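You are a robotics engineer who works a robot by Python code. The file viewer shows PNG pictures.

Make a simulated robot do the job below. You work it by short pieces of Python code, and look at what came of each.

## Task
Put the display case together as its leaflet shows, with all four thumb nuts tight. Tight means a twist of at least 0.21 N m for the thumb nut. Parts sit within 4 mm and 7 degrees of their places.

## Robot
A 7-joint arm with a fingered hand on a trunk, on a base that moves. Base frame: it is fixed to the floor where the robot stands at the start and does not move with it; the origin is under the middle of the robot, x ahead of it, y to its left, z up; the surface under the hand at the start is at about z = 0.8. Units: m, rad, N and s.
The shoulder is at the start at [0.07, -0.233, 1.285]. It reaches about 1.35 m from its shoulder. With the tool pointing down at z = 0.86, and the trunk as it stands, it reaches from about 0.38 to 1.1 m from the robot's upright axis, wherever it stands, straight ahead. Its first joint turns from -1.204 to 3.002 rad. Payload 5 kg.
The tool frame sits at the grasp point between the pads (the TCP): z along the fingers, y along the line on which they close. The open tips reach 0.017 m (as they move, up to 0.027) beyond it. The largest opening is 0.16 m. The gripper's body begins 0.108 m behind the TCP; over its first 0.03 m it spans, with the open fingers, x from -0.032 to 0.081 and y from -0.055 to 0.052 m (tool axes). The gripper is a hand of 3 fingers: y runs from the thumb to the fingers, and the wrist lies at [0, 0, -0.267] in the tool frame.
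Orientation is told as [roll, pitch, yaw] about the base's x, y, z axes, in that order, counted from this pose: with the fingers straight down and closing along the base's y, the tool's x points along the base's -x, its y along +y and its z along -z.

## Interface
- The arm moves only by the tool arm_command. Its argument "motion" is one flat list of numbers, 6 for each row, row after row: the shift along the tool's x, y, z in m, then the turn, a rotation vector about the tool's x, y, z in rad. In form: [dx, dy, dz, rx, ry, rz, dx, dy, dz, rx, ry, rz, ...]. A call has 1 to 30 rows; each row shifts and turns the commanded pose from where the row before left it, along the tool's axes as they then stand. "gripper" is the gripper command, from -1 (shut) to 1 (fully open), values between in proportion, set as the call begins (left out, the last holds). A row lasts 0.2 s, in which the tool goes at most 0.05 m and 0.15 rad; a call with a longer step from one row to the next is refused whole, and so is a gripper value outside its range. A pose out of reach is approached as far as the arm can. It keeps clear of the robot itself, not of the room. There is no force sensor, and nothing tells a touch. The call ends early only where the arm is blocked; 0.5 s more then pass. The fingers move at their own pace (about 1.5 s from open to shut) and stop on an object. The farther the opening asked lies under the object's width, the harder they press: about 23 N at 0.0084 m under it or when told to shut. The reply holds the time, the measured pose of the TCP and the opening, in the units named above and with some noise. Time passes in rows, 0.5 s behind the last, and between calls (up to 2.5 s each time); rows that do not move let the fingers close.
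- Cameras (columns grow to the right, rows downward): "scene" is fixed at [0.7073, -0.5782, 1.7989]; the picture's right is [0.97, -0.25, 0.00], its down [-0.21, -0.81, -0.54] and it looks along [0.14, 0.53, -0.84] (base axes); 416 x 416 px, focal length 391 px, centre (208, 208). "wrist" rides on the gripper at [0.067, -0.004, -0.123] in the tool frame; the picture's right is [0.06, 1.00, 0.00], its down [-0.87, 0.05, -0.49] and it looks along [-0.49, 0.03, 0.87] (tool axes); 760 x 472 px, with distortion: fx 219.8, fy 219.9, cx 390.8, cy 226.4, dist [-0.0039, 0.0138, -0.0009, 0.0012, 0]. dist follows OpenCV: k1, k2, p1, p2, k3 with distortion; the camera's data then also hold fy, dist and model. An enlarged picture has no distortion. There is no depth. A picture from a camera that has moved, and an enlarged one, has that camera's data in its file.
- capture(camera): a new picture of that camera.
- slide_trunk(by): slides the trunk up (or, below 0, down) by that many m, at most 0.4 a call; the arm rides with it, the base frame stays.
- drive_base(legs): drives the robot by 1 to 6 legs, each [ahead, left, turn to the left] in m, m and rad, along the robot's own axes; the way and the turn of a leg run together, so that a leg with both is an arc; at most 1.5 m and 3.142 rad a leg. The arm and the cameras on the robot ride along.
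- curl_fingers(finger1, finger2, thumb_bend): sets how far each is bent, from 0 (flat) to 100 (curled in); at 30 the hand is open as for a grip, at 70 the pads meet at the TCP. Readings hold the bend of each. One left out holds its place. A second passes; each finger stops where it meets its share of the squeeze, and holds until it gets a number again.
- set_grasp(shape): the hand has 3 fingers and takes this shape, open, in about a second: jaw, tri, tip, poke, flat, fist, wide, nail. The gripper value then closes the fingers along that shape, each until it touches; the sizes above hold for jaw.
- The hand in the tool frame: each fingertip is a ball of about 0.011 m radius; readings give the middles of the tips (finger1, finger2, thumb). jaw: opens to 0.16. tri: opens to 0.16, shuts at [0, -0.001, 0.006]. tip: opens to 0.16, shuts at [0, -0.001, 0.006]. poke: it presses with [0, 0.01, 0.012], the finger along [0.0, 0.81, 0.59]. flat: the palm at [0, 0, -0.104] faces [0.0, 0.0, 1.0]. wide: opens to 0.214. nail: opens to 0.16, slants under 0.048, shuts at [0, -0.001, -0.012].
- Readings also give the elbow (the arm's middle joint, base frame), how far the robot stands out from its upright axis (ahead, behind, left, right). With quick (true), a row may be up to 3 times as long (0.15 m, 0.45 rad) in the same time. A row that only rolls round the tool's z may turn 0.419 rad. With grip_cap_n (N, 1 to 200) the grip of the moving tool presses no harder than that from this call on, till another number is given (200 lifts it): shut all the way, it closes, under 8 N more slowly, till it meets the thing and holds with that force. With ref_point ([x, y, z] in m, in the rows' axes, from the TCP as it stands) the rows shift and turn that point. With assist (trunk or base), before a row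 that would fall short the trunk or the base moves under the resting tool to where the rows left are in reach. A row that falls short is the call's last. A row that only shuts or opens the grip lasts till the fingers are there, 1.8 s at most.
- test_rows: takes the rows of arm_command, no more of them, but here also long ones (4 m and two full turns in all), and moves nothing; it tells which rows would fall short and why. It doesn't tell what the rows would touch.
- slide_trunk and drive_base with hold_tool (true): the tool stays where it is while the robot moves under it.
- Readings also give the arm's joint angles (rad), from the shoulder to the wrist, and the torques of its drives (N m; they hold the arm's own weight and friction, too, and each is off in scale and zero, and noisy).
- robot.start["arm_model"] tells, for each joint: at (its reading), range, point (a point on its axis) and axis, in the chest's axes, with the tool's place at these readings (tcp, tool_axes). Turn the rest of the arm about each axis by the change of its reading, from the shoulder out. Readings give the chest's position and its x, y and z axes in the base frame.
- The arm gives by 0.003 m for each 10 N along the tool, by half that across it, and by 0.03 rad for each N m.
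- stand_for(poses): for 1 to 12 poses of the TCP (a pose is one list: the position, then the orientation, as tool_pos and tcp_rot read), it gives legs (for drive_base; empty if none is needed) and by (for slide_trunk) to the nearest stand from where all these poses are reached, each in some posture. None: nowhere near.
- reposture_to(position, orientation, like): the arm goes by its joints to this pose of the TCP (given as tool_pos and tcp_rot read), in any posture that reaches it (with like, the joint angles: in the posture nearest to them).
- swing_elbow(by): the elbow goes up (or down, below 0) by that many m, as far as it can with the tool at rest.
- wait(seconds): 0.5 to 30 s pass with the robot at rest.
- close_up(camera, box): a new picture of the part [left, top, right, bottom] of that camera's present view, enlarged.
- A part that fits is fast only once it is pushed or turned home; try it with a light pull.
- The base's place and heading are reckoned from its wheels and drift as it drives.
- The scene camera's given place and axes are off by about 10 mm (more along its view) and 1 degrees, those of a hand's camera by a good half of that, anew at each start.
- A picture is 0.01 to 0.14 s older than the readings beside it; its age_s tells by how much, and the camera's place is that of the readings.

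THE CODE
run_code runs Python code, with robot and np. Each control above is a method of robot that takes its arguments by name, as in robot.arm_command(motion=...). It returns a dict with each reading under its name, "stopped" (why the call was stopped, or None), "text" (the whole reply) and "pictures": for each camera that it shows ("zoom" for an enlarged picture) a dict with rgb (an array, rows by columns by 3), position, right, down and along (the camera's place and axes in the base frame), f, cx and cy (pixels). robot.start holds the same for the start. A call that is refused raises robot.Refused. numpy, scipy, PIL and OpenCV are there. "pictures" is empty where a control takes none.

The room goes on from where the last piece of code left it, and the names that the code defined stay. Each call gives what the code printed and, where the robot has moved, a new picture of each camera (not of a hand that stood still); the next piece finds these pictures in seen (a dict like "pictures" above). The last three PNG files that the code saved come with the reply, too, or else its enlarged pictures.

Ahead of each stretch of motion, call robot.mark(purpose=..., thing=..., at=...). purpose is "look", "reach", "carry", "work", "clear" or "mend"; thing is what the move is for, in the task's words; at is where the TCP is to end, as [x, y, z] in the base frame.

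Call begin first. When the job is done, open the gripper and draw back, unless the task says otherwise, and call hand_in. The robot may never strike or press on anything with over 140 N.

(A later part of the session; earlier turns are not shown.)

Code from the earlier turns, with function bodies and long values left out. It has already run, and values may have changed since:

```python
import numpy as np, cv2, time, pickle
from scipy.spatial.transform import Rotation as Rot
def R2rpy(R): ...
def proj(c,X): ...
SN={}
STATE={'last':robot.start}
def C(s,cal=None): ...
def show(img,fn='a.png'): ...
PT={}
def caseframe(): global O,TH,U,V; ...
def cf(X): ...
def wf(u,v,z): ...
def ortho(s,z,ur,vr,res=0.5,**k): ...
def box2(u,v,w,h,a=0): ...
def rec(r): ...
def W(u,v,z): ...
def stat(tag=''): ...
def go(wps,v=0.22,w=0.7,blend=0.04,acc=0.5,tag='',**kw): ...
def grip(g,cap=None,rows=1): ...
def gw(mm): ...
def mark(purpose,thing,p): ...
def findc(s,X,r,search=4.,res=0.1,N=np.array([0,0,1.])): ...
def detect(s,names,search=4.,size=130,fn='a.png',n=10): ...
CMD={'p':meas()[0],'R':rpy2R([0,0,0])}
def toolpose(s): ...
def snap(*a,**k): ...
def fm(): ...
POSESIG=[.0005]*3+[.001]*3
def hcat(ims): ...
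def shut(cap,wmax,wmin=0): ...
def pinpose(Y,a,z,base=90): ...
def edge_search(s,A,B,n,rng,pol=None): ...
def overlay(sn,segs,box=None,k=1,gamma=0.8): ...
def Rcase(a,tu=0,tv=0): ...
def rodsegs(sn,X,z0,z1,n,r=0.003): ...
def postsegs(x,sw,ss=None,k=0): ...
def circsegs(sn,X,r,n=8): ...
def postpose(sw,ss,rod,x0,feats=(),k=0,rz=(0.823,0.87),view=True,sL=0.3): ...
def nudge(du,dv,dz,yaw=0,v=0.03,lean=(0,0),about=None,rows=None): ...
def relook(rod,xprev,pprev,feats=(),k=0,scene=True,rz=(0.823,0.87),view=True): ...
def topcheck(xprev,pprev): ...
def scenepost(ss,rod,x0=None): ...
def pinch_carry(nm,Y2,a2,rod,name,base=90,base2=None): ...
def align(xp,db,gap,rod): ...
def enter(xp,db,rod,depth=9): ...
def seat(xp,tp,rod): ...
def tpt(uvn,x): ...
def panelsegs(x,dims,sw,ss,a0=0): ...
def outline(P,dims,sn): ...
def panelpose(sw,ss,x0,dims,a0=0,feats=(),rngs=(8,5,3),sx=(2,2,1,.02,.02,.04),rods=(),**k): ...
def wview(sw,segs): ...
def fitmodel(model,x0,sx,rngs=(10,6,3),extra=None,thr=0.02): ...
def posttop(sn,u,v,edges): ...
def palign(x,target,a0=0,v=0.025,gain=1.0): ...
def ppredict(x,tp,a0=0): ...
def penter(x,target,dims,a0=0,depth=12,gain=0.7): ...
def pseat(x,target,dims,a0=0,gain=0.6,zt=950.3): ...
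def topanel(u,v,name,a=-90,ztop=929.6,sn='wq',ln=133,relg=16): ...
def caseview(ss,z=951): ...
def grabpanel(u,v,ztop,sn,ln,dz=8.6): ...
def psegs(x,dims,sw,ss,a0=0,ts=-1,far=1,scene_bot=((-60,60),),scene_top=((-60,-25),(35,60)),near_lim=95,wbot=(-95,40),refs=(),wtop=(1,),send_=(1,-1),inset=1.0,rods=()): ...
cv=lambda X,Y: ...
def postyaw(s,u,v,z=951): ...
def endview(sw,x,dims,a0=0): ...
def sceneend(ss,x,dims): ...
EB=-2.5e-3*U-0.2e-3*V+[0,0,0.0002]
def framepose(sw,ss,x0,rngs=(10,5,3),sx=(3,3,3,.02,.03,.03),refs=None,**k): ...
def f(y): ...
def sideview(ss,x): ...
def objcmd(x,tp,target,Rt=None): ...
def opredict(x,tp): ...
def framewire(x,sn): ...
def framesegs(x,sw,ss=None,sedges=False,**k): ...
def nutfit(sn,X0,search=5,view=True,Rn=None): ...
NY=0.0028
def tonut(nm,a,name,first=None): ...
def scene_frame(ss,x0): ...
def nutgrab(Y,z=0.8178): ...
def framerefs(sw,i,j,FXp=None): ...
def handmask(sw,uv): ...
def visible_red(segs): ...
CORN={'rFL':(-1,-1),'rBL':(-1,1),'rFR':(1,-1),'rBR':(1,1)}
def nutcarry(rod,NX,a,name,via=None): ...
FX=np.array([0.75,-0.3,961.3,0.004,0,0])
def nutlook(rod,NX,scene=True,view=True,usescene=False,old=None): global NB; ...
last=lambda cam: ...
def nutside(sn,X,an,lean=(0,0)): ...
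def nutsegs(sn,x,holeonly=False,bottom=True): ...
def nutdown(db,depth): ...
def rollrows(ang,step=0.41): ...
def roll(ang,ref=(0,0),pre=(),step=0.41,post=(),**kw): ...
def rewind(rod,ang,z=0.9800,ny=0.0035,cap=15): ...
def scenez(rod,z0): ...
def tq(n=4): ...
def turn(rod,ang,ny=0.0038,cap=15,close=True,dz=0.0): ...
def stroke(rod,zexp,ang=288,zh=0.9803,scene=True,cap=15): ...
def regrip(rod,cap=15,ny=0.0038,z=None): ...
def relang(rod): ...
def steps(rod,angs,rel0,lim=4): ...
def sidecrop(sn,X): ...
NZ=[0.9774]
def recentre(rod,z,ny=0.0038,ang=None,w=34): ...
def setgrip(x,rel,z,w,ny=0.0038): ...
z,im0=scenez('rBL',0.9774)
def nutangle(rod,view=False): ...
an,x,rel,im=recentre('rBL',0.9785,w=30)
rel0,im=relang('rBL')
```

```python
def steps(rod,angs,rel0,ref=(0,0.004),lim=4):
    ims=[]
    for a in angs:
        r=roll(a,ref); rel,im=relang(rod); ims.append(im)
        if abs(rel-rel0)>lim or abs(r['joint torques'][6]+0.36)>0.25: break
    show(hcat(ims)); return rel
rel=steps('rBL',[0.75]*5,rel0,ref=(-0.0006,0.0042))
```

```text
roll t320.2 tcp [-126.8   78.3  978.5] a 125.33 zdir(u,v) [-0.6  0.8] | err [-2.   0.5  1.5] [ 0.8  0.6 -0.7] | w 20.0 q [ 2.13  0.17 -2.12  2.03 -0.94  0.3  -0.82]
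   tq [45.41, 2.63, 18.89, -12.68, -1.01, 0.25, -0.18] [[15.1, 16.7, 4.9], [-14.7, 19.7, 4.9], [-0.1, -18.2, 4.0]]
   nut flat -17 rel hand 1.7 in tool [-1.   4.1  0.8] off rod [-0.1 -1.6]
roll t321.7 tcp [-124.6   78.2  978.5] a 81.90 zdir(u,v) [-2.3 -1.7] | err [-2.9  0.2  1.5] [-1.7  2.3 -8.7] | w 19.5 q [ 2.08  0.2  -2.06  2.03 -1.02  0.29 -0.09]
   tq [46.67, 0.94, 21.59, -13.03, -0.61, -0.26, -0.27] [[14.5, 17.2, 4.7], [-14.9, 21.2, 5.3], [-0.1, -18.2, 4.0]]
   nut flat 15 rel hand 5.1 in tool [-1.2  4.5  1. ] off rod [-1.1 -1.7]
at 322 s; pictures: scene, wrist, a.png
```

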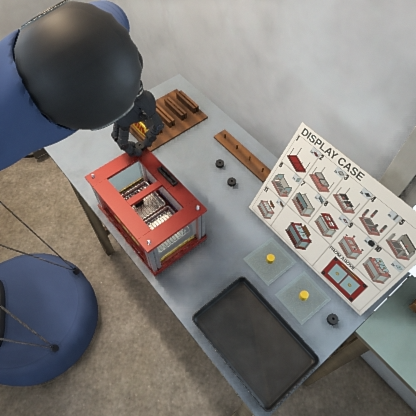

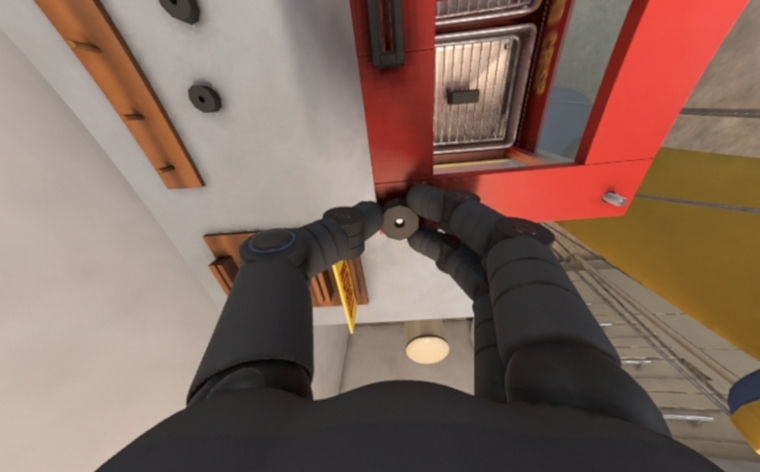

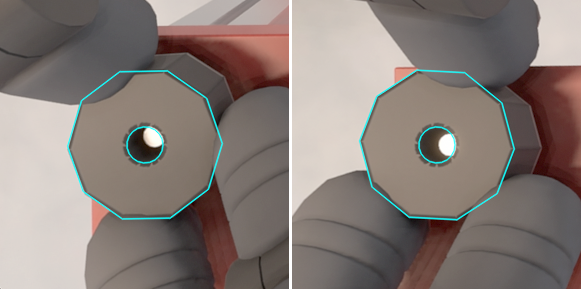

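```python
import inspect
r=STATE['last']
for k,v in r.items():
    if k not in('pictures','text'): print(k,v)
print(r['text'][:1500])
rel,im=relang('rBL')
snap('sA1','scene',(0,0,416,416),S=3) if False else None
z=robot.capture(camera='scene')['pictures']['scene']['rgb']
w=robot.capture(camera='wrist')['pictures']['wrist']['rgb']
show(hcat([im,z,w]))
```

```text
stopped None
t 321.7
tool_pos [0.7181, 0.1461, 0.9785]
tcp_rot [0.002, -0.002, 1.871]
gripper_width 0.0195
shape jaw
bend [67.0, 65.0, 66.0]
fingertips [[0.0145, 0.0172, 0.0047], [-0.0149, 0.0212, 0.0053], [-0.0001, -0.0182, 0.004]]
joint angles [2.079, 0.202, -2.063, 2.026, -1.021, 0.286, -0.093]
joint torques [46.67, 0.94, 21.59, -13.03, -0.61, -0.26, -0.27]
elbow [0.6643, -0.2328, 1.5399]
joints allow a turn about the tool's z of [3.142, -2.967]
trunk travel left (down, up) [-0.675, 0.265]
robot x, y, heading [0.0985, 0.0814, 0.002]
stands out [0.694, 0.28, 0.28, 0.407]
chest position [0.1054, 0.0791, 1.2847]
chest axes [[1.0, -0.0001, -0.0046], [0.0001, 1.0, 0.002], [0.0046, -0.002, 1.0]]
t: 321.7
tool_pos: [0.7181, 0.1461, 0.9785]
tcp_rot: [0.002, -0.002, 1.871]
gripper_width: 0.0195
shape: jaw
bend: [67.0, 65.0, 66.0]
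fingertips: [[0.0145, 0.0172, 0.0047], [-0.0149, 0.0212, 0.0053], [-0.0001, -0.0182, 0.004]]
joint angles: [2.079, 0.202, -2.063, 2.026, -1.021, 0.286, -0.093]
joint torques: [46.67, 0.94, 21.59, -13.03, -0.61, -0.26, -0.27]
elbow: [0.6643, -0.2328, 1.5399]
joints allow a turn about the tool's z of: [3.142, -2.967]
trunk travel left (down, up): [-0.675, 0.265]
robot x, y, heading: [0.0985, 0.0814, 0.002]
stands out: [0.694, 0.28, 0.28, 0.407]
chest position: [0.1054, 0.0791, 1.2847]
chest axes: [[1.0, -0.0001, -0.0046], [0.0001, 1.0, 0.002], [0.0046, -0.002, 1.0]]
   nut flat 15 rel hand 5.1 in tool [-1.2  4.5  1. ] off rod [-1.1 -1.7]
at 322 s; pictures: a.png
```

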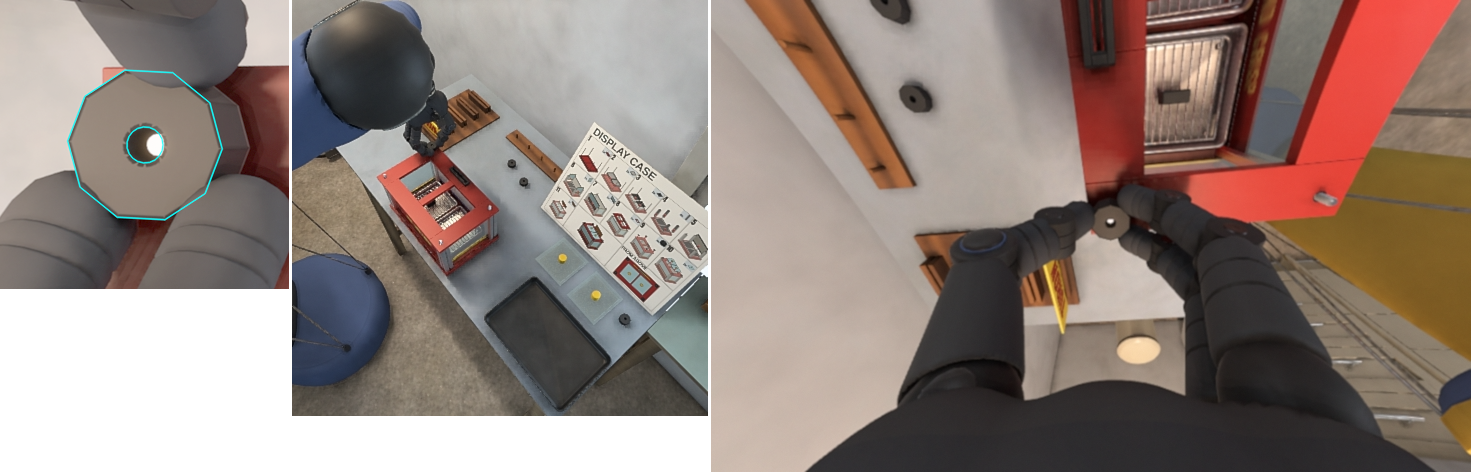

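```python
mark('work','first thumb nut',CMD['p'])
rel=steps('rBL',[0.6],5.1,ref=(-0.0006,0.0042))
```

```text
roll t323.0 tcp [-124.4   78.6  979. ] a 48.44 zdir(u,v) [-0.7 -0.7] | err [-4.7  1.8  2. ] [-0.7  0.7  7.3] | w 20.5 q [ 2.04  0.23 -2.01  2.03 -1.08  0.26  0.48]
   tq [46.28, 2.83, 16.21, -6.86, -2.17, 1.61, 0.1] [[15.2, 20.8, 5.7], [-14.6, 19.8, 5.1], [0.1, -19.3, 3.7]]
   nut flat 7 rel hand -5.4 in tool [1.5 5.3 1.3] off rod [-0.8 -1.8]
at 323 s; pictures: scene, wrist, a.png
```

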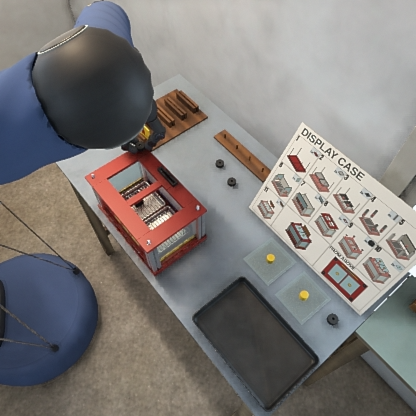

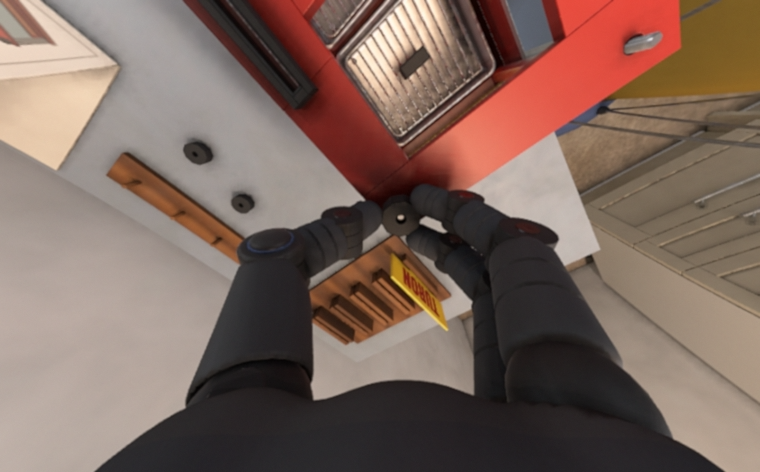

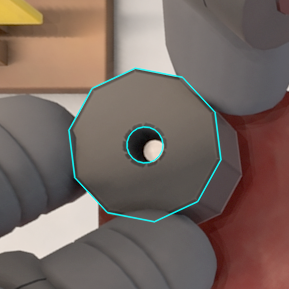

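```python
m=tq(3)
r=STATE['last']; print(r['joint torques'], r['fingertips'], r['tcp_rot'], R2rpy(CMD['R']))
rel,im=relang('rBL'); show(im)
```

```text
j7 torque [0.15, 0.03, 0.0] mean 0.06
[47.01, 3.31, 16.57, -7.49, -2.63, 1.78, 0.0] [[0.0152, 0.0208, 0.0057], [-0.0146, 0.0198, 0.0051], [-0.0001, -0.0189, 0.0046]] [-0.001, -0.002, 1.288] [0.     0.     1.2797]
   nut flat 7 rel hand -5.5 in tool [1.5 5.3 1.2] off rod [-0.8 -1.7]
at 324 s; pictures: scene, wrist, a.png
```

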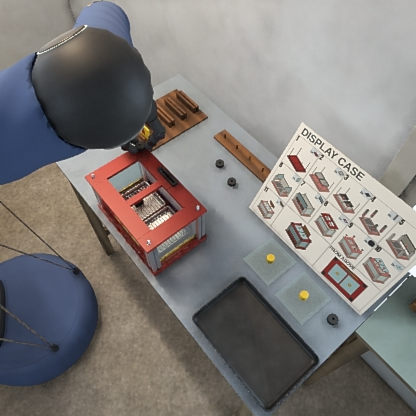

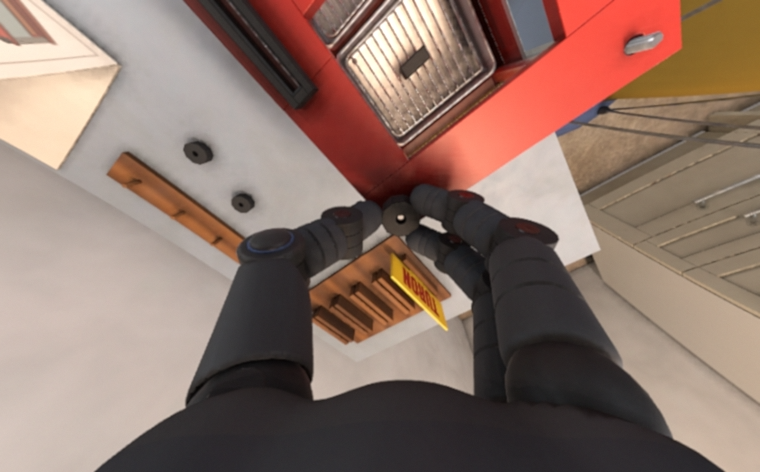

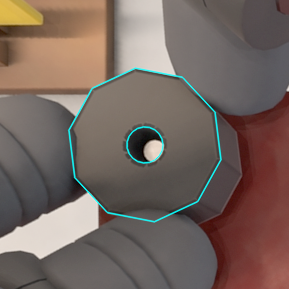

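```python
snap('wt1a','wrist',(440,0,700,160),S=3)
mark('clear','first thumb nut',CMD['p'])
r=rec(robot.arm_command(motion=[0.]*12,gripper=gw(38),grip_cap_n=200)); stat('open'); print(r['joint torques'])
snap('wt1b','wrist',(440,0,700,160),S=3)
rel,im=relang('rBL')
show(hcat([SN['wt1a']['img'],SN['wt1b']['img'],im]))
print(SN['wt1a'].keys())
```

```text
open t326.2 tcp [-119.8   76.1  978.9] a 47.75 zdir(u,v) [ 1.8 -7. ] | err [-0.1 -0.6  1.9] [-7.  -1.8 -4.8] | w 40.2 q [ 2.04  0.22 -2.01  2.02 -1.09  0.27  0.48]
[45.26, -0.67, 22.06, -10.68, -0.15, -0.03, -0.28]
   nut flat 7 rel hand -4.7 in tool [-1.7  5.6  1.8] off rod [ 0.1 -2.2]
dict_keys(['name', 'cam', 'img', 'f', 'cx', 'cy', 'pos0', 'R0', 'box', 'S', 'tcp', 'rpy', 'raw'])
at 326 s; pictures: scene, wrist, a.png
```

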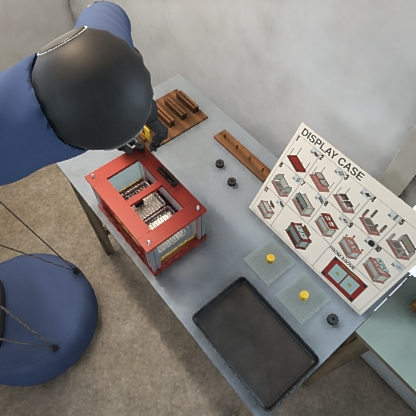

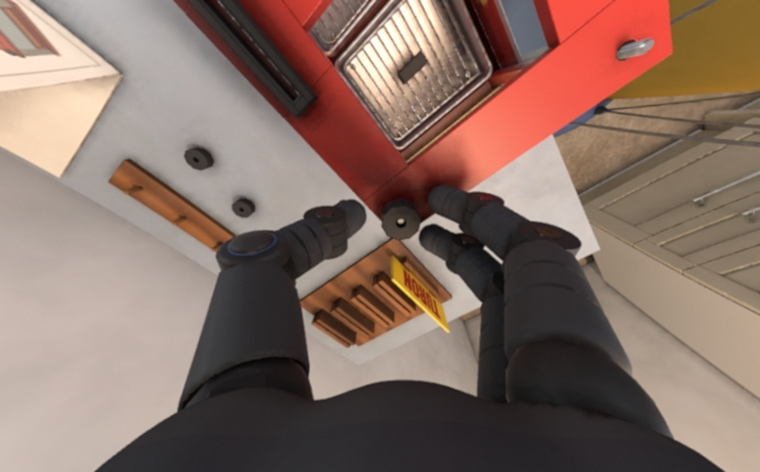

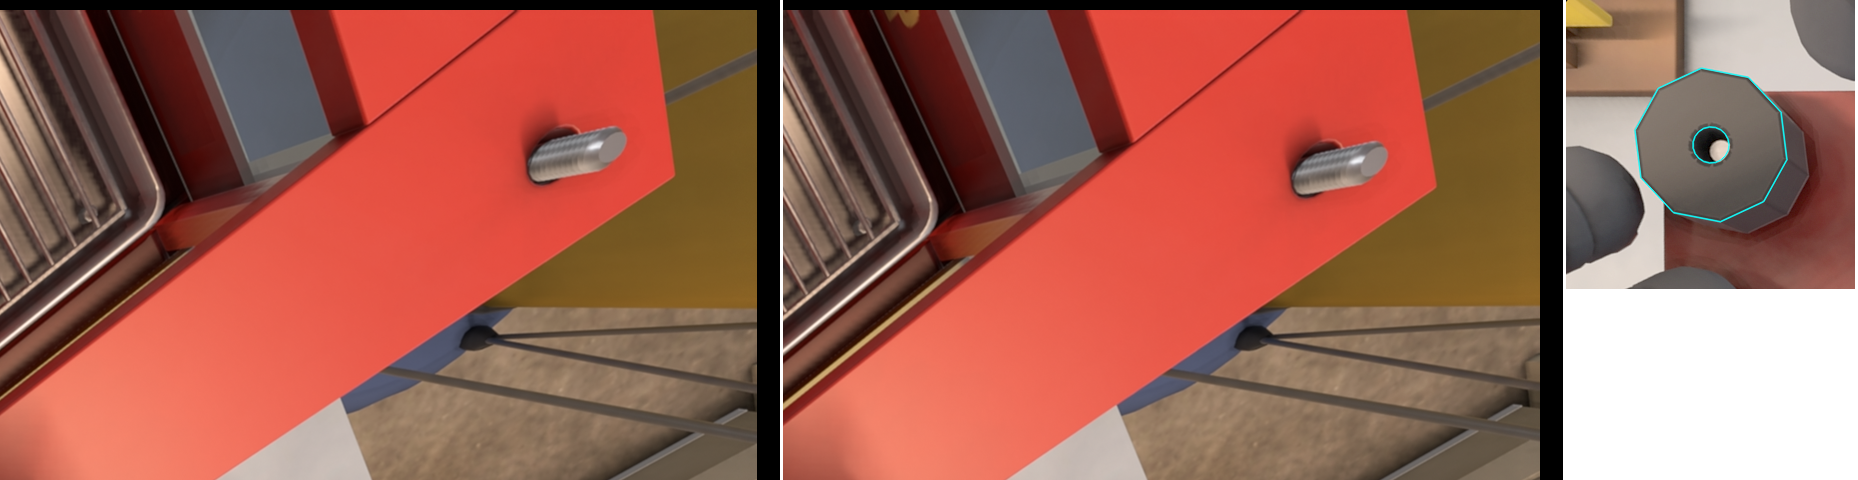

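```python
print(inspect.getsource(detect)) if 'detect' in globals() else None
snap('sN1','scene',(80,140,218,278))
try:
    out=detect('sN1',['rFL','rFR','rBR'])
    print(out if not isinstance(out,np.ndarray) else out.shape)
except Exception as e: print('ERR',e)
for k in ['rFL','rBL','rFR','rBR','n2','n3','n4']: print(k,np.round(cf(PT[k])*1e3,1))
```

```text
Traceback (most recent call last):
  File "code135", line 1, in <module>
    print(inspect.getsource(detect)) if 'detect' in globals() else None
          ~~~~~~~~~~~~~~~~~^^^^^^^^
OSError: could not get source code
at 326 s; pictures: none, as the robot has not moved
```

```python
snap('sN1','scene',(80,140,218,278))
try:
    out=detect('sN1',['rFL','rFR','rBR'])
    print(out if not isinstance(out,np.ndarray) else out.shape)
except Exception as e: print('ERR',e)
for k in ['rFL','rBL','rFR','rBR','n2','n3','n4']: print(k,np.round(cf(PT[k])*1e3,1))
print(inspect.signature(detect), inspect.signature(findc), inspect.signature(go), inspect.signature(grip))
```

```text
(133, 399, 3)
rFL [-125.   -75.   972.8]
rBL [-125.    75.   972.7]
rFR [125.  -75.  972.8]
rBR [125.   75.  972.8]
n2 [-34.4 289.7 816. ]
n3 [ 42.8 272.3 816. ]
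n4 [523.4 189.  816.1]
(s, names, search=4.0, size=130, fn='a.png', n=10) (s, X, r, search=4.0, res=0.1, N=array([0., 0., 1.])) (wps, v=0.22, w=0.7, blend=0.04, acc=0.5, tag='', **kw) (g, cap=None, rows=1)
at 326 s; pictures: a.png
```

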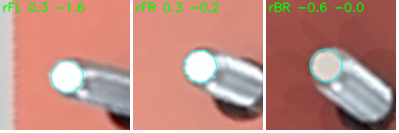

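```python
import os,glob,subprocess
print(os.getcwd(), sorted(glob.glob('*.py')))
print(subprocess.run("grep -n -A6 -E '^def (W|cf|yawR|framerefs|detect|findc|visible_red|nutsegs|nutfit)\\(' *.py | head -150",shell=True,capture_output=True,text=True).stdout)
print(O,TH,U,V,FX,CORN,NY,EB)
```

```text
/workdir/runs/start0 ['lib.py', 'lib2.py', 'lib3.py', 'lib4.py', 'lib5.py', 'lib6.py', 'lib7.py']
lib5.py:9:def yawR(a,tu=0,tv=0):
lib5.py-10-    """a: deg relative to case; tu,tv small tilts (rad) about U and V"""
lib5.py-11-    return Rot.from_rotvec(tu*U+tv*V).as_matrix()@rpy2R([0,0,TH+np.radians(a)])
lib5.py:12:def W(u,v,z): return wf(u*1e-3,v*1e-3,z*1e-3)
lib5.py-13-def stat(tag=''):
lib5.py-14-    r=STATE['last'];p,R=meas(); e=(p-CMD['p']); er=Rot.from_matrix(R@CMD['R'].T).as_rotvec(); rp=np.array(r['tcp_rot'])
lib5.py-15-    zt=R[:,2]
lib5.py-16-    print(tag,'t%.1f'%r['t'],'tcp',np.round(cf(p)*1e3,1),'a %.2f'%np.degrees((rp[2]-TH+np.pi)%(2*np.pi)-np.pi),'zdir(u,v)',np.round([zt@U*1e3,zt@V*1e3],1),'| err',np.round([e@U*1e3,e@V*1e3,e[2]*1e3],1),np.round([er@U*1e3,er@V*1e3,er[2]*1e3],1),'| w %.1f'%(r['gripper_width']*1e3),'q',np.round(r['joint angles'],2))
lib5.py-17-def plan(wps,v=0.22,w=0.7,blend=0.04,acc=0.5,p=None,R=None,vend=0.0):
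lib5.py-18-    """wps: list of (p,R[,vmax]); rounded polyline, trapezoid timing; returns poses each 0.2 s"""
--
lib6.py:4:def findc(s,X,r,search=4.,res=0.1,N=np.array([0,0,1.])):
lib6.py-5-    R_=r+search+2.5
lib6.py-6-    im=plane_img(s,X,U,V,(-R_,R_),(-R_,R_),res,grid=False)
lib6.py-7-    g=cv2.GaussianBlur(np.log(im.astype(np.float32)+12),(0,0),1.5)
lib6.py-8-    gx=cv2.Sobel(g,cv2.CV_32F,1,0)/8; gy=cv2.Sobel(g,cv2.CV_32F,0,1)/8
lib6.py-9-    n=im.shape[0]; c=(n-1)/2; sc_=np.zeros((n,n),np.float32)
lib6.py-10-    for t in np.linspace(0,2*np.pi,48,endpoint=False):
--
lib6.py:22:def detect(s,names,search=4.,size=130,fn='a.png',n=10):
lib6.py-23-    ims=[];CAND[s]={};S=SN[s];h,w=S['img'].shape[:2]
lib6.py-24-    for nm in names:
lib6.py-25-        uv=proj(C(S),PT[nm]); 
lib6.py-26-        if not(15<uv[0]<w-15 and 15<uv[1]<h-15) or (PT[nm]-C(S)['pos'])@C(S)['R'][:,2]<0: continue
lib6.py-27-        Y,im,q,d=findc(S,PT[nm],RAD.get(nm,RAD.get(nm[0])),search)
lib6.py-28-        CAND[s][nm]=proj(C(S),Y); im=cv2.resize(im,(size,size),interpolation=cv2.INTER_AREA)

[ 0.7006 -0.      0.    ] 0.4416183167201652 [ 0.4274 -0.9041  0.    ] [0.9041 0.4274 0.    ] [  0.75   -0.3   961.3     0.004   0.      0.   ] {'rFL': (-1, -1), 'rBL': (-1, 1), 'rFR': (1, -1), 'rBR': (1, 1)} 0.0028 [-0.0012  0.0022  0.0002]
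at 326 s; pictures: none, as the robot has not moved
```

```python
for sn in ['s12','sN1']:
    print(sn,[ (nm,np.round(findc(sn,PT[nm],2.25,4)[3],2)) for nm in ['rFL','rFR','rBR']])
# lower features: base plate edges
ims=[]
for sn in ['s12','sN1']:
    ims.append(ortho(sn,0.9613,(-160,160),(-110,110),0.4,lines=[box2(0.75,-0.3,283,183,0.23)]))
show(hcat(ims))
```

```text
s12 [('rFL', array([ 0.03, -0.11])), ('rFR', array([ 0.04, -0.  ])), ('rBR', array([0.04, 0.09]))]
sN1 [('rFL', array([ 0.3 , -1.56])), ('rFR', array([ 0.34, -0.23])), ('rBR', array([-0.54,  0.01]))]
at 326 s; pictures: a.png
```

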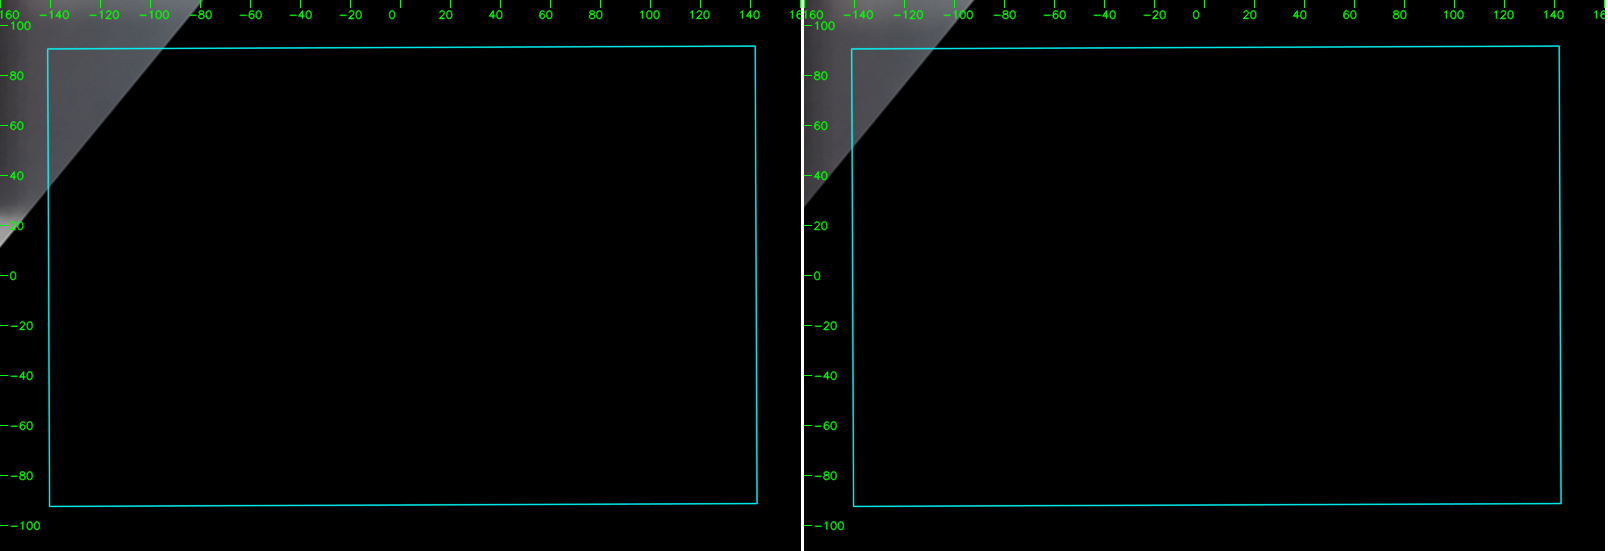

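```python
RODUV={'rFL':(-125,-75),'rBL':(-125,75),'rFR':(125,-75),'rBR':(125,75)}
def shiftcase(tu,tv,th):
    global TH
    loc={k:cf(PT[k]) for k in RODUV}
    O[:]=O+(tu*U+tv*V)*1e-3; TH=TH+th
    Rz=Rot.from_rotvec([0,0,th]).as_matrix(); U[:]=Rz@U; V[:]=Rz@V
    for k in RODUV: PT[k]=wf(*loc[k])
def fitshift(D):
    A=[];b=[]
    for k,d in D.items():
        u,v=RODUV[k]; A+=[[1,0,-v],[0,1,u]]; b+=list(d)
    x=np.linalg.lstsq(np.array(A,float),np.array(b),rcond=None)[0]; print('shift',np.round(x,4),'res',np.round(np.array(A)@x-b,2)); return x
D={nm:np.array(findc('sN1',PT[nm],2.25,4)[3])-np.array(findc('s12',PT[nm],2.25,4)[3]) for nm in ['rFL','rFR','rBR']}
x=fitshift(D); shiftcase(*x)
print([ (nm,np.round(findc('sN1',PT[nm],2.25,4)[3],2)) for nm in ['rFL','rFR','rBR']])
print(O,np.degrees(TH),U,V, cf(W(10,20,30)))
Y,an,ap,im=nutfit('s0',PT['n2'],Rn=13.25); print('n2',np.round(cf(Y)*1e3,1),an)
Yn=tonut('n2',141,'second thumb nut')
```

```text
shift [-0.1381 -0.807   0.0053] res [-0.01 -0.03 -0.04  0.09  0.04 -0.06]
[('rFL', array([ 0.03, -0.1 ])), ('rFR', array([ 0.06, -0.08])), ('rBR', array([-0.01,  0.14]))]
[ 0.6998 -0.0002  0.    ] 25.608360104824737 [ 0.4322 -0.9018  0.    ] [0.9018 0.4322 0.    ] [0.01 0.02 0.03]
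n2 [-32.8 290.7 816. ] -4.0
 t330.5 tcp [-33.5 290.8 849.5] a 140.55 zdir(u,v) [ 2.5 -3.3] | err [-1.1 -1.8  0.2] [-3.3 -2.5 -7.9] | w 38.3 q [ 1.83  0.06 -2.2   1.39 -1.01  0.35 -1.56]
[-32.6 290.7 816. ] -3.0 in tool [ 0.6  0.6 34. ]
at 330 s; pictures: scene, wrist, a.png
```

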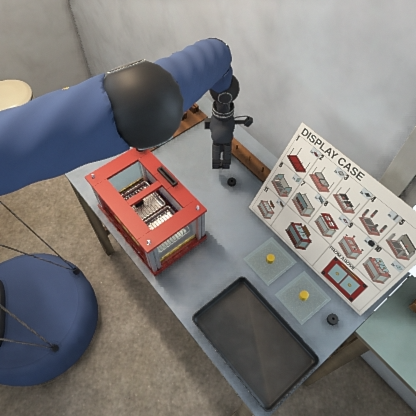

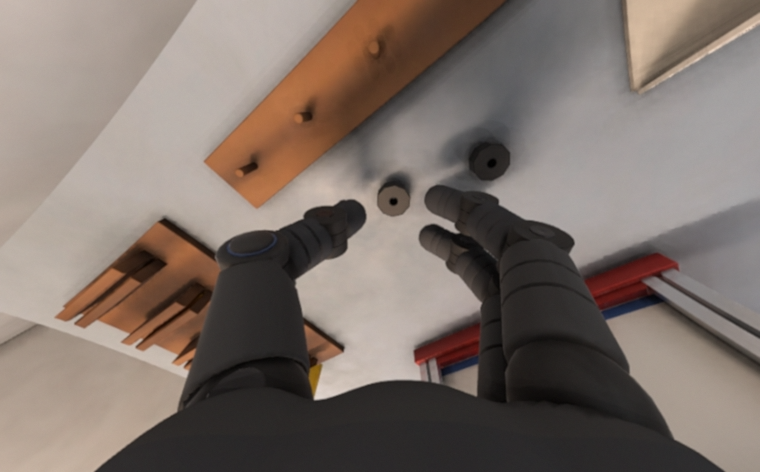

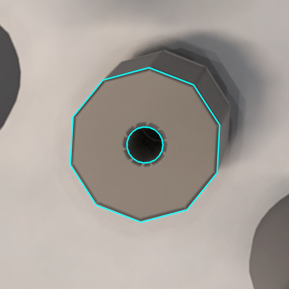

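```python
NX=nutgrab(Yn); print(STATE['last']['fingertips'])
```

```text
t331.5 tcp [-33.5 294.7 818.4] a 140.55 zdir(u,v) [ 4.  -4.6] | err [0.1 0.3 1.3] [-4.6 -4.  -7.9] | w 38.2 q [ 1.79  0.05 -2.22  1.36 -0.99  0.34 -1.56]
grip t332.8 tcp [-33.3 294.4 817.9] a 140.55 zdir(u,v) [ 3.7 -1.8] | err [ 0.4 -0.   0.8] [-1.8 -3.7 -7.9] | w 20.2 q [ 1.79  0.05 -2.22  1.36 -0.99  0.33 -1.56]
  tips [[14.8, 17.9, 6.7], [-14.9, 20.2, 6.6], [0.2, -20.9, 4.6]] [67.0, 65.0, 65.0]
[-31.6 290.2 816. ] -4.0 in tool [-1.5  3.7  2.6]
[[0.0148, 0.0179, 0.0067], [-0.0149, 0.0202, 0.0066], [0.0002, -0.0209, 0.0046]]
at 333 s; pictures: scene, wrist, a.png
```

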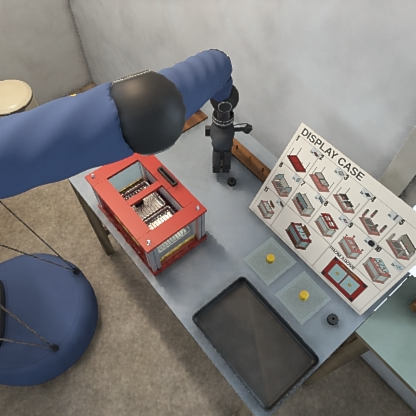

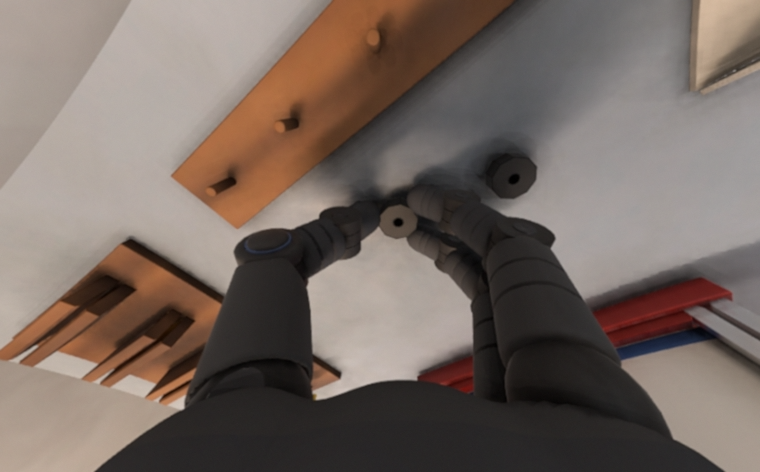

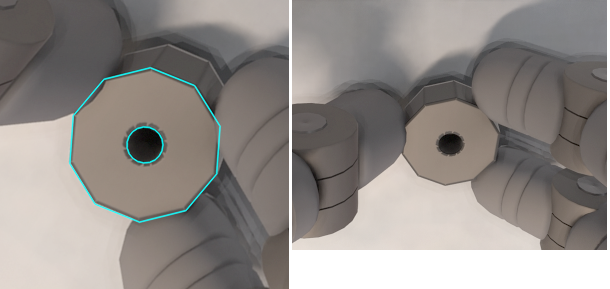

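```python
nutcarry('rFL',NX,205,'second thumb nut')
xn,db,tp=nutlook('rFL',NX,usescene=False)
```

```text
t336.9 tcp [-127.6  -75.6  999.1] a -155.04 zdir(u,v) [ 0.8 -4. ] | err [-1.1 -0.5  0.9] [-4.  -0.8 -0.7] | w 19.3 q [ 2.23  0.26 -2.08  2.38 -0.92  0.23 -1.99]
[[0.0149, 0.0191, 0.006], [-0.0149, 0.0202, 0.0066], [-0.0001, -0.0196, 0.0038]]
nut top [-122.03  -75.98  995.8 ] flat -14.0 lean [58. 55.] sd [14. 11.] d [ 0.9  0.6 -0.2 -0.4  0.4  0.7] | bottom-rod [ 2.06 -1.86  7.05] nref 7
at 337 s; pictures: scene, wrist, a.png
```

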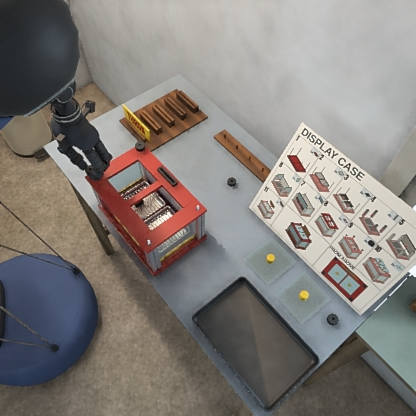

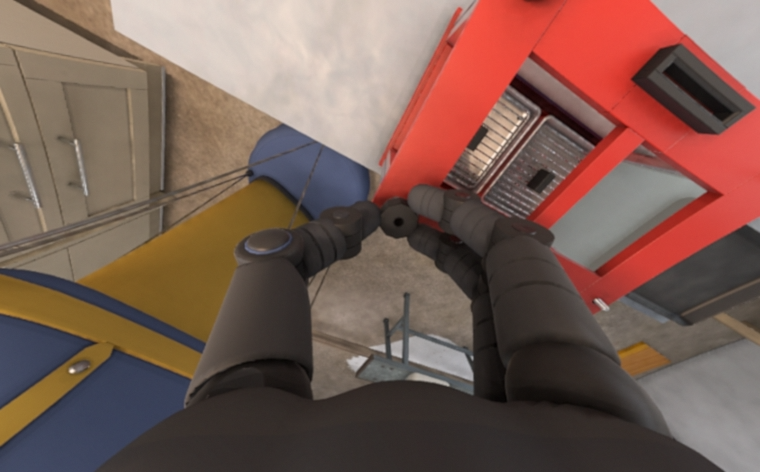

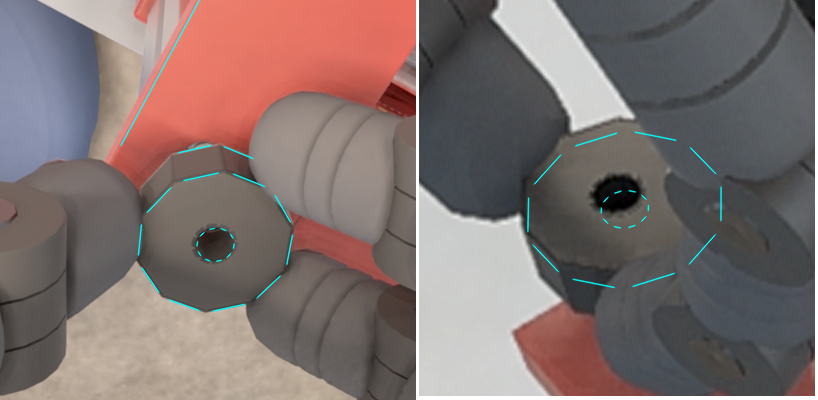

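```python
xn,db,tp=nutlook('rFL',NX,usescene=True)
print('nut in tool',np.round(tp[1].T@(W(*xn[:3])-tp[0])*1e3,1))
```

```text
nut top [-122.57  -75.57  997.24] flat -13.4 lean [69. 32.] sd [14. 11.] d [ 0.7  0.7 -0.2 -0.5  0.4  0.8] | bottom-rod [ 1.35 -1.08  8.49] nref 7
nut in tool [-1.   4.2  2.3]
at 337 s; pictures: a.png
```

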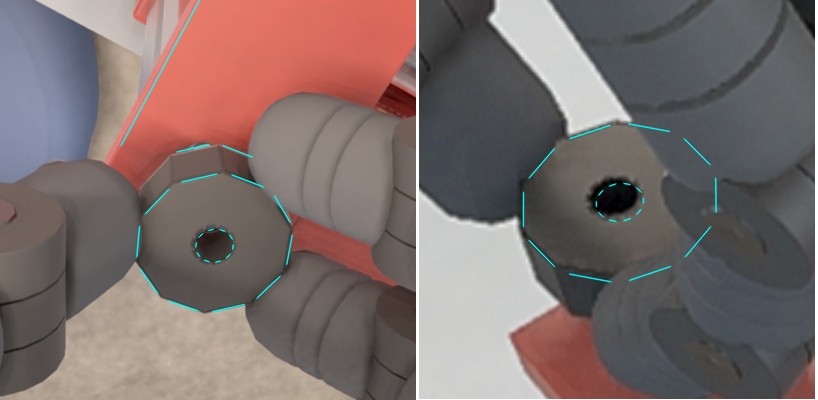

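```python
def nutlook2(rod,NX,usescene=True,view=True,z0=None):
    global NB
    sw='w%d'%(len(SN)+100); snap(sw,'wrist',(270,100,520,300),S=5)
    p,R=fm(); X=p+R@NX; SN[sw]['d']=np.zeros(6); Y,an,ap,im=nutfit(sw,X,3,Rn=13.25)
    refs=visible_red(framerefs(sw,*CORN[rod]))
    ss='s%d'%(len(SN)+100); uv=proj(C('s0'),Y)/6; snap(ss,'scene',(uv[0]-34,uv[1]-34,uv[0]+35,uv[1]+35))
    if usescene:
        Ys,ims_,q,d=findc(ss,Y,3.25,4)
        A=np.zeros((3,3));b=np.zeros(3)
        for c,P,wt in ((C(sw)['pos'],Y,1),(C(ss)['pos'],Ys,10)):
            dd=(P-c)/np.linalg.norm(P-c); M=(np.eye(3)-np.outer(dd,dd))*wt; A+=M; b+=M@c
        A[2,2]+=0.7; b[2]+=0.7*X[2]
        Y=np.linalg.solve(A,b); print('tri',np.round(cf(Y)*1e3,2),'tool pred',np.round(cf(X)*1e3,2))
    ax=np.degrees(np.arctan2(R[:,0]@V,R[:,0]@U)); NB=[k for k in range(10) if abs((an+36*k-ax+180)%360-180)<40]
    def model(x):
        SN[sw]['d']=x[6:12]; return nutsegs(sw,x)+refs+(nutsegs(ss,x,True) if usescene else [])
    x,sd,m=fitmodel(model,np.r_[cf(Y)*1e3,np.radians(an),0,0,np.zeros(6)],np.r_[0.5,0.5,0.5,.05,.04,.04,POSESIG] if usescene else np.r_[1.5,1.5,0.7,.05,.04,.04,POSESIG],rngs=(6,4,3))
    segs=model(x); db=x[:3]-cf(PT[rod])*1e3-16*np.array([x[4],x[5],1])
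    print('nut top',np.round(x[:3],2),'flat %.1f'%np.degrees(x[3]),'lean',np.round(x[4:6]*1e3),'sd',np.round(sd[4:6]*1e3),'d',np.round(x[6:]*1e3,1),'| bottom-rod',np.round(db,2),'nref',len(refs))
    if view:
        uv=proj(C(sw),Y); ims=[overlay(sw,segs,(uv[0]-260,uv[1]-300,uv[0]+260,uv[1]+200),k=0.8,gamma=0.65)]
        uv=proj(C(ss),Y); ims.append(overlay(ss,nutsegs(ss,x,bottom=False),(uv[0]-66,uv[1]-66,uv[0]+66,uv[1]+66),3,gamma=0.65))
        if usescene: ims.append(ims_)
        show(hcat(ims))
    return x[:6],db,toolpose(sw)
xn,db,tp=nutlook2('rFL',NX)
print('nut in tool',np.round(tp[1].T@(W(*xn[:3])-tp[0])*1e3,1))
```

```text
tri [-124.19  -75.6   996.82] tool pred [-123.79  -76.05  996.36]
nut top [-122.84  -75.64  997.55] flat -12.3 lean [46.  7.] sd [15. 13.] d [ 0.6  0.8 -0.1 -0.6  0.4  0.9] | bottom-rod [ 1.43 -0.76  8.79] nref 7
nut in tool [-0.9  4.   2. ]
at 337 s; pictures: a.png
```

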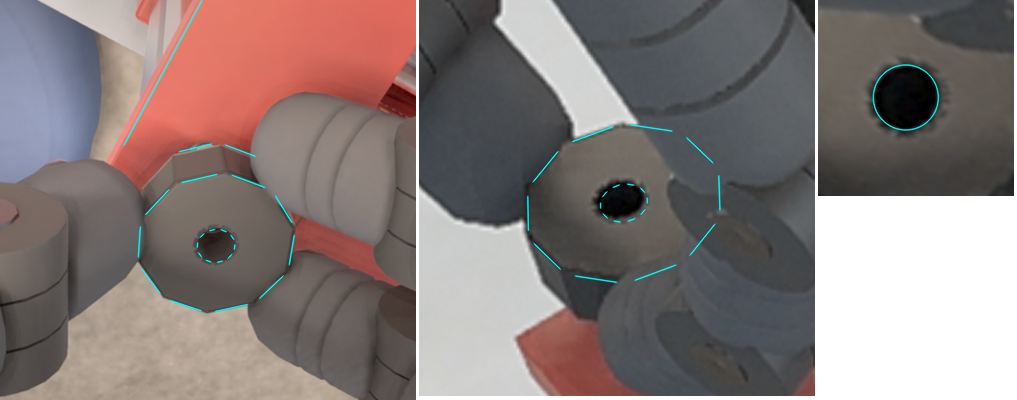

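```python
z,im=scenez('rBL',0.9772); show(im)
```

```text
   scene z 976.9 miss [-0.04 -0.09]
at 337 s; pictures: a.png
```

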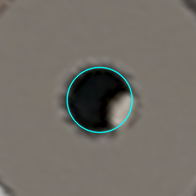

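```python
snap('sN2','scene',(80,140,218,278))
xf,segs=scene_frame('sN2',FX.copy())
print(FX)
FX[:]=xf
o1=overlay('sN2',segs,(0,0,828,828),k=0.7,gamma=0.8)
xn,db,tp=nutlook2('rFL',NX)
print('nut in tool',np.round(tp[1].T@(W(*xn[:3])-tp[0])*1e3,1))
show(o1,'b.png')
```

```text
frame [  0.97  -1.64 962.13] [ 1.8 -0.  -0.5] 0.4776675933553838
[  0.75   -0.3   961.3     0.004   0.      0.   ]
tri [-124.2   -75.61  996.82] tool pred [-123.79  -76.05  996.36]
nut top [-122.67  -75.63  997.54] flat -12.6 lean [54. 11.] sd [15. 12.] d [ 0.7  0.8 -0.1 -0.7  0.6  0.7] | bottom-rod [ 1.48 -0.81  8.79] nref 7
nut in tool [-0.9  4.1  2. ]
at 337 s; pictures: a.png, b.png
```

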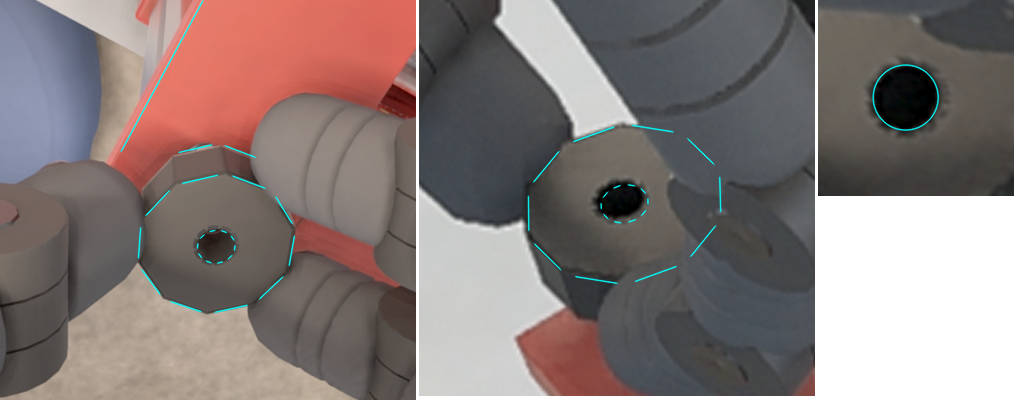

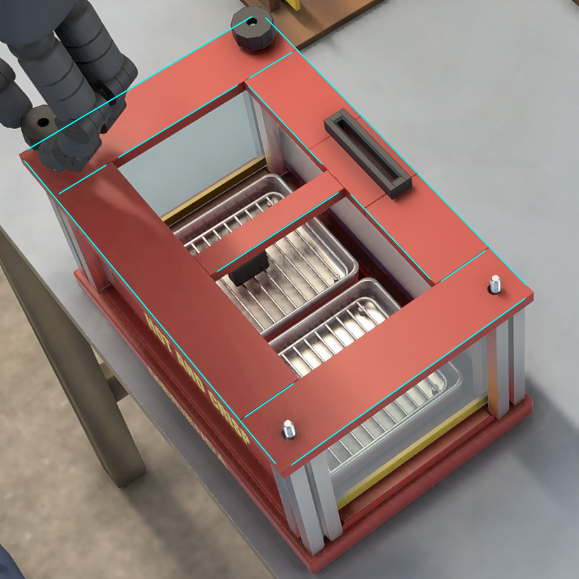

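```python
def scene_frame2(ss,x0,z=961.3):
    def model(x):
        T=W(x[0],x[1],z); R=Rcase(x[2],0,0); P=lambda a,b,z=0:T+R@np.array([a,b,z])*1e-3
        S=[(ss,P(-110,91.5),P(135,91.5),14),(ss,P(141.3,-85),P(141.3,85),8),(ss,P(-141.5,-30),P(-141.5,55),6),(ss,P(-100,-91.3),P(135,-91.3),14)]
        for i in(-1,1): S+=[(ss,P(100*i,-88),P(100*i,-54),3),(ss,P(100*i,54),P(100*i,88),3)]
        S+=[(ss,P(-95,50),P(-15,50),4),(ss,P(15,50),P(95,50),4),(ss,P(-100,-45),P(-100,45),4),(ss,P(9,-45),P(9,45),4)]
        return S
    x,sd,m=fitmodel(model,[x0[0],x0[1],x0[3]],[1,1,.01],rngs=(5,3)); print('frame',np.round(x[:2],2),np.round(x[2]*1e3,1),m); return np.array([x[0],x[1],z,x[2],0,0]),model(x)
FX[:]=scene_frame2('sN2',FX)[0]
nudge(-1.0,0.75,2.5-8.5,v=0.02)
NX=np.array([-1.0,4.0,2.2])*1e-3
xn,db,tp=nutlook2('rFL',NX)
```

```text
frame [ 0.5  -1.37] 1.3 0.5960202242964547
 t337.9 tcp [-129.7  -75.3  994.1] a -155.10 zdir(u,v) [ 0.8 -4. ] | err [-2.2 -1.   1.9] [-4.  -0.8 -1.7] | w 19.3 q [ 2.22  0.26 -2.08  2.38 -0.92  0.22 -1.99]
tri [-125.13  -75.    992.17] tool pred [-125.37  -75.11  992.31]
nut top [-124.71  -75.1   992.43] flat -11.3 lean [52. 26.] sd [14. 11.] d [ 0.3  0.3 -0.3 -0.2  0.2  0.5] | bottom-rod [-0.52 -0.52  3.67] nref 7
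at 338 s; pictures: scene, wrist, a.png
```

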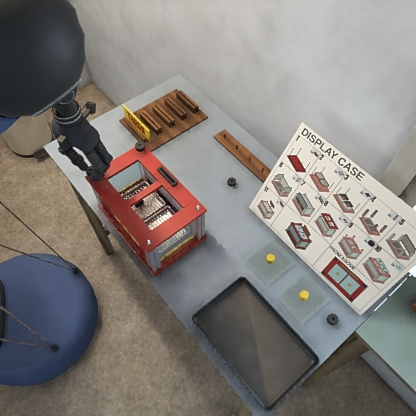

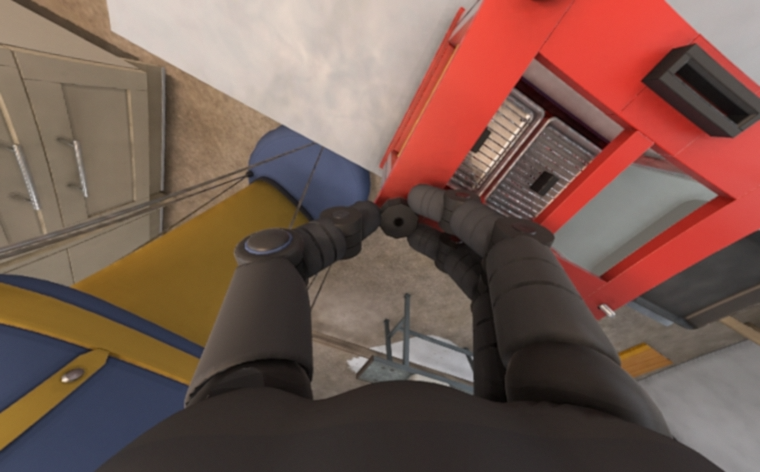

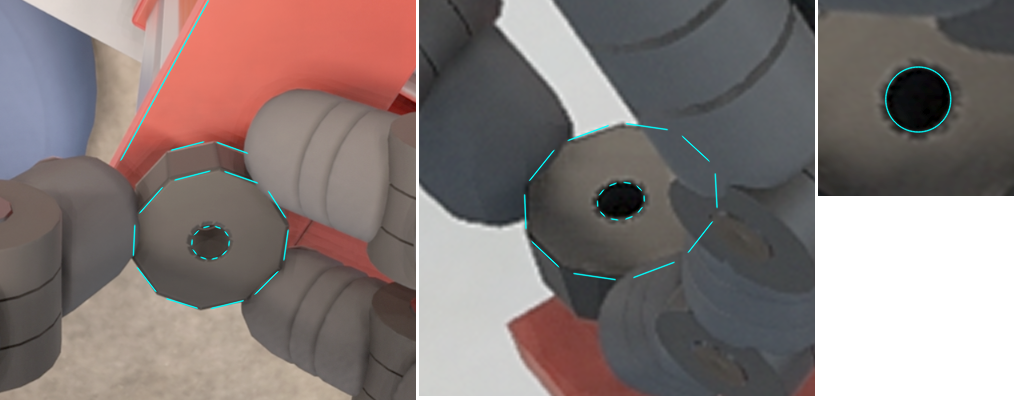

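```python
nutdown(np.array([-0.4,-0.4,3.6]),4.5)
xn,db,tp=nutlook2('rFL',NX)
print('nut in tool',np.round(tp[1].T@(W(*xn[:3])-tp[0])*1e3,1))
```

```text
down t340.2 tcp [-129.9  -74.2  986.6] a -155.10 zdir(u,v) [ 0.8 -4. ] | err [-2.8 -0.2  2.5] [-4.  -0.8 -1.7] | w 18.8 q [ 2.2   0.25 -2.09  2.38 -0.92  0.2  -1.99]
[38.27, 0.65, 20.87, -11.59, 0.7, -0.29, -0.17] [[0.0153, 0.0172, 0.0059], [-0.0149, 0.0202, 0.0066], [-0.0001, -0.0196, 0.0038]]
tri [-125.98  -74.23  983.72] tool pred [-126.13  -74.12  983.79]
nut top [-125.03  -74.36  984.21] flat -8.4 lean [-16.  10.] sd [15. 12.] d [ 0.5  0.6 -0.3 -0.3  0.1  0.9] | bottom-rod [ 0.25  0.48 -4.54] nref 7
nut in tool [-1.3  4.3  2.4]
at 340 s; pictures: scene, wrist, a.png
```

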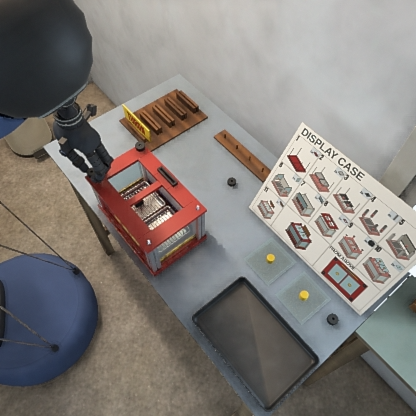

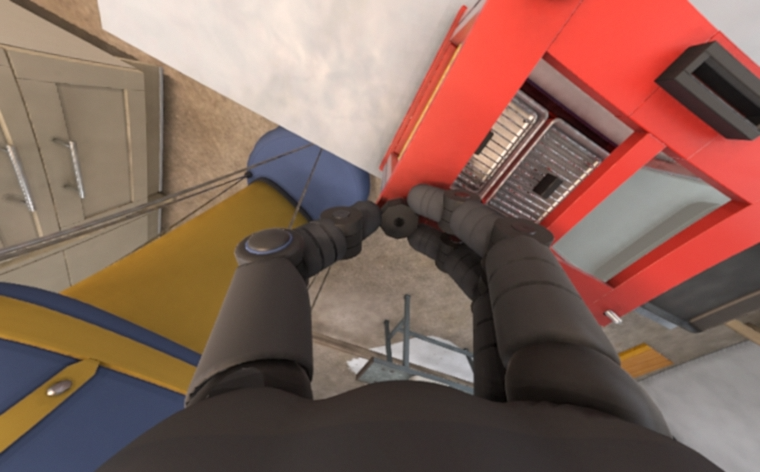

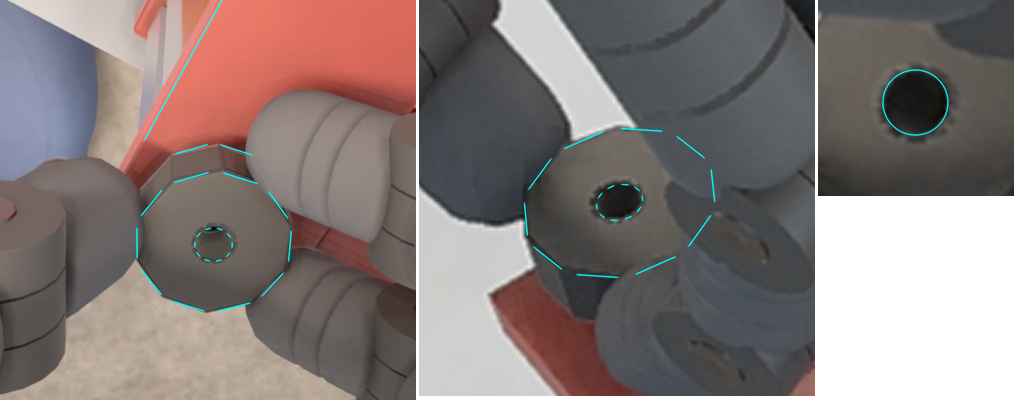

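```python
mark('work','second thumb nut',CMD['p']-[0,0,0.006])
r=roll(4.6,(-0.0011,0.0041),pre=[(0,0,0.0026,0,0,0)])
NZ[0]=0.9812
an,z,x,im=nutangle('rFL'); z,im2=scenez('rFL',0.9812); show(hcat([im,im2]))
```

```text
roll t343.5 tcp [-124.7  -78.3  983.3] a -58.61 zdir(u,v) [-1.5 -3.3] | err [-3.  -1.1  1.8] [-3.3  1.5 -0.9] | w 21.1 q [ 2.1   0.31 -1.99  2.39 -1.05  0.18  2.6 ]
   tq [42.91, -1.26, 21.24, -9.81, 0.17, -0.11, -0.39] [[15.1, 17.0, 5.0], [-15.4, 20.0, 6.2], [0.0, -21.0, 3.5]]
   nut flat 15 rel hand 1.6 in tool [-0.6  3.2  1.5] off rod [-0.6 -0.3]
   scene z 980.0 miss [-0.04 -0.14]
at 344 s; pictures: scene, wrist, a.png
```

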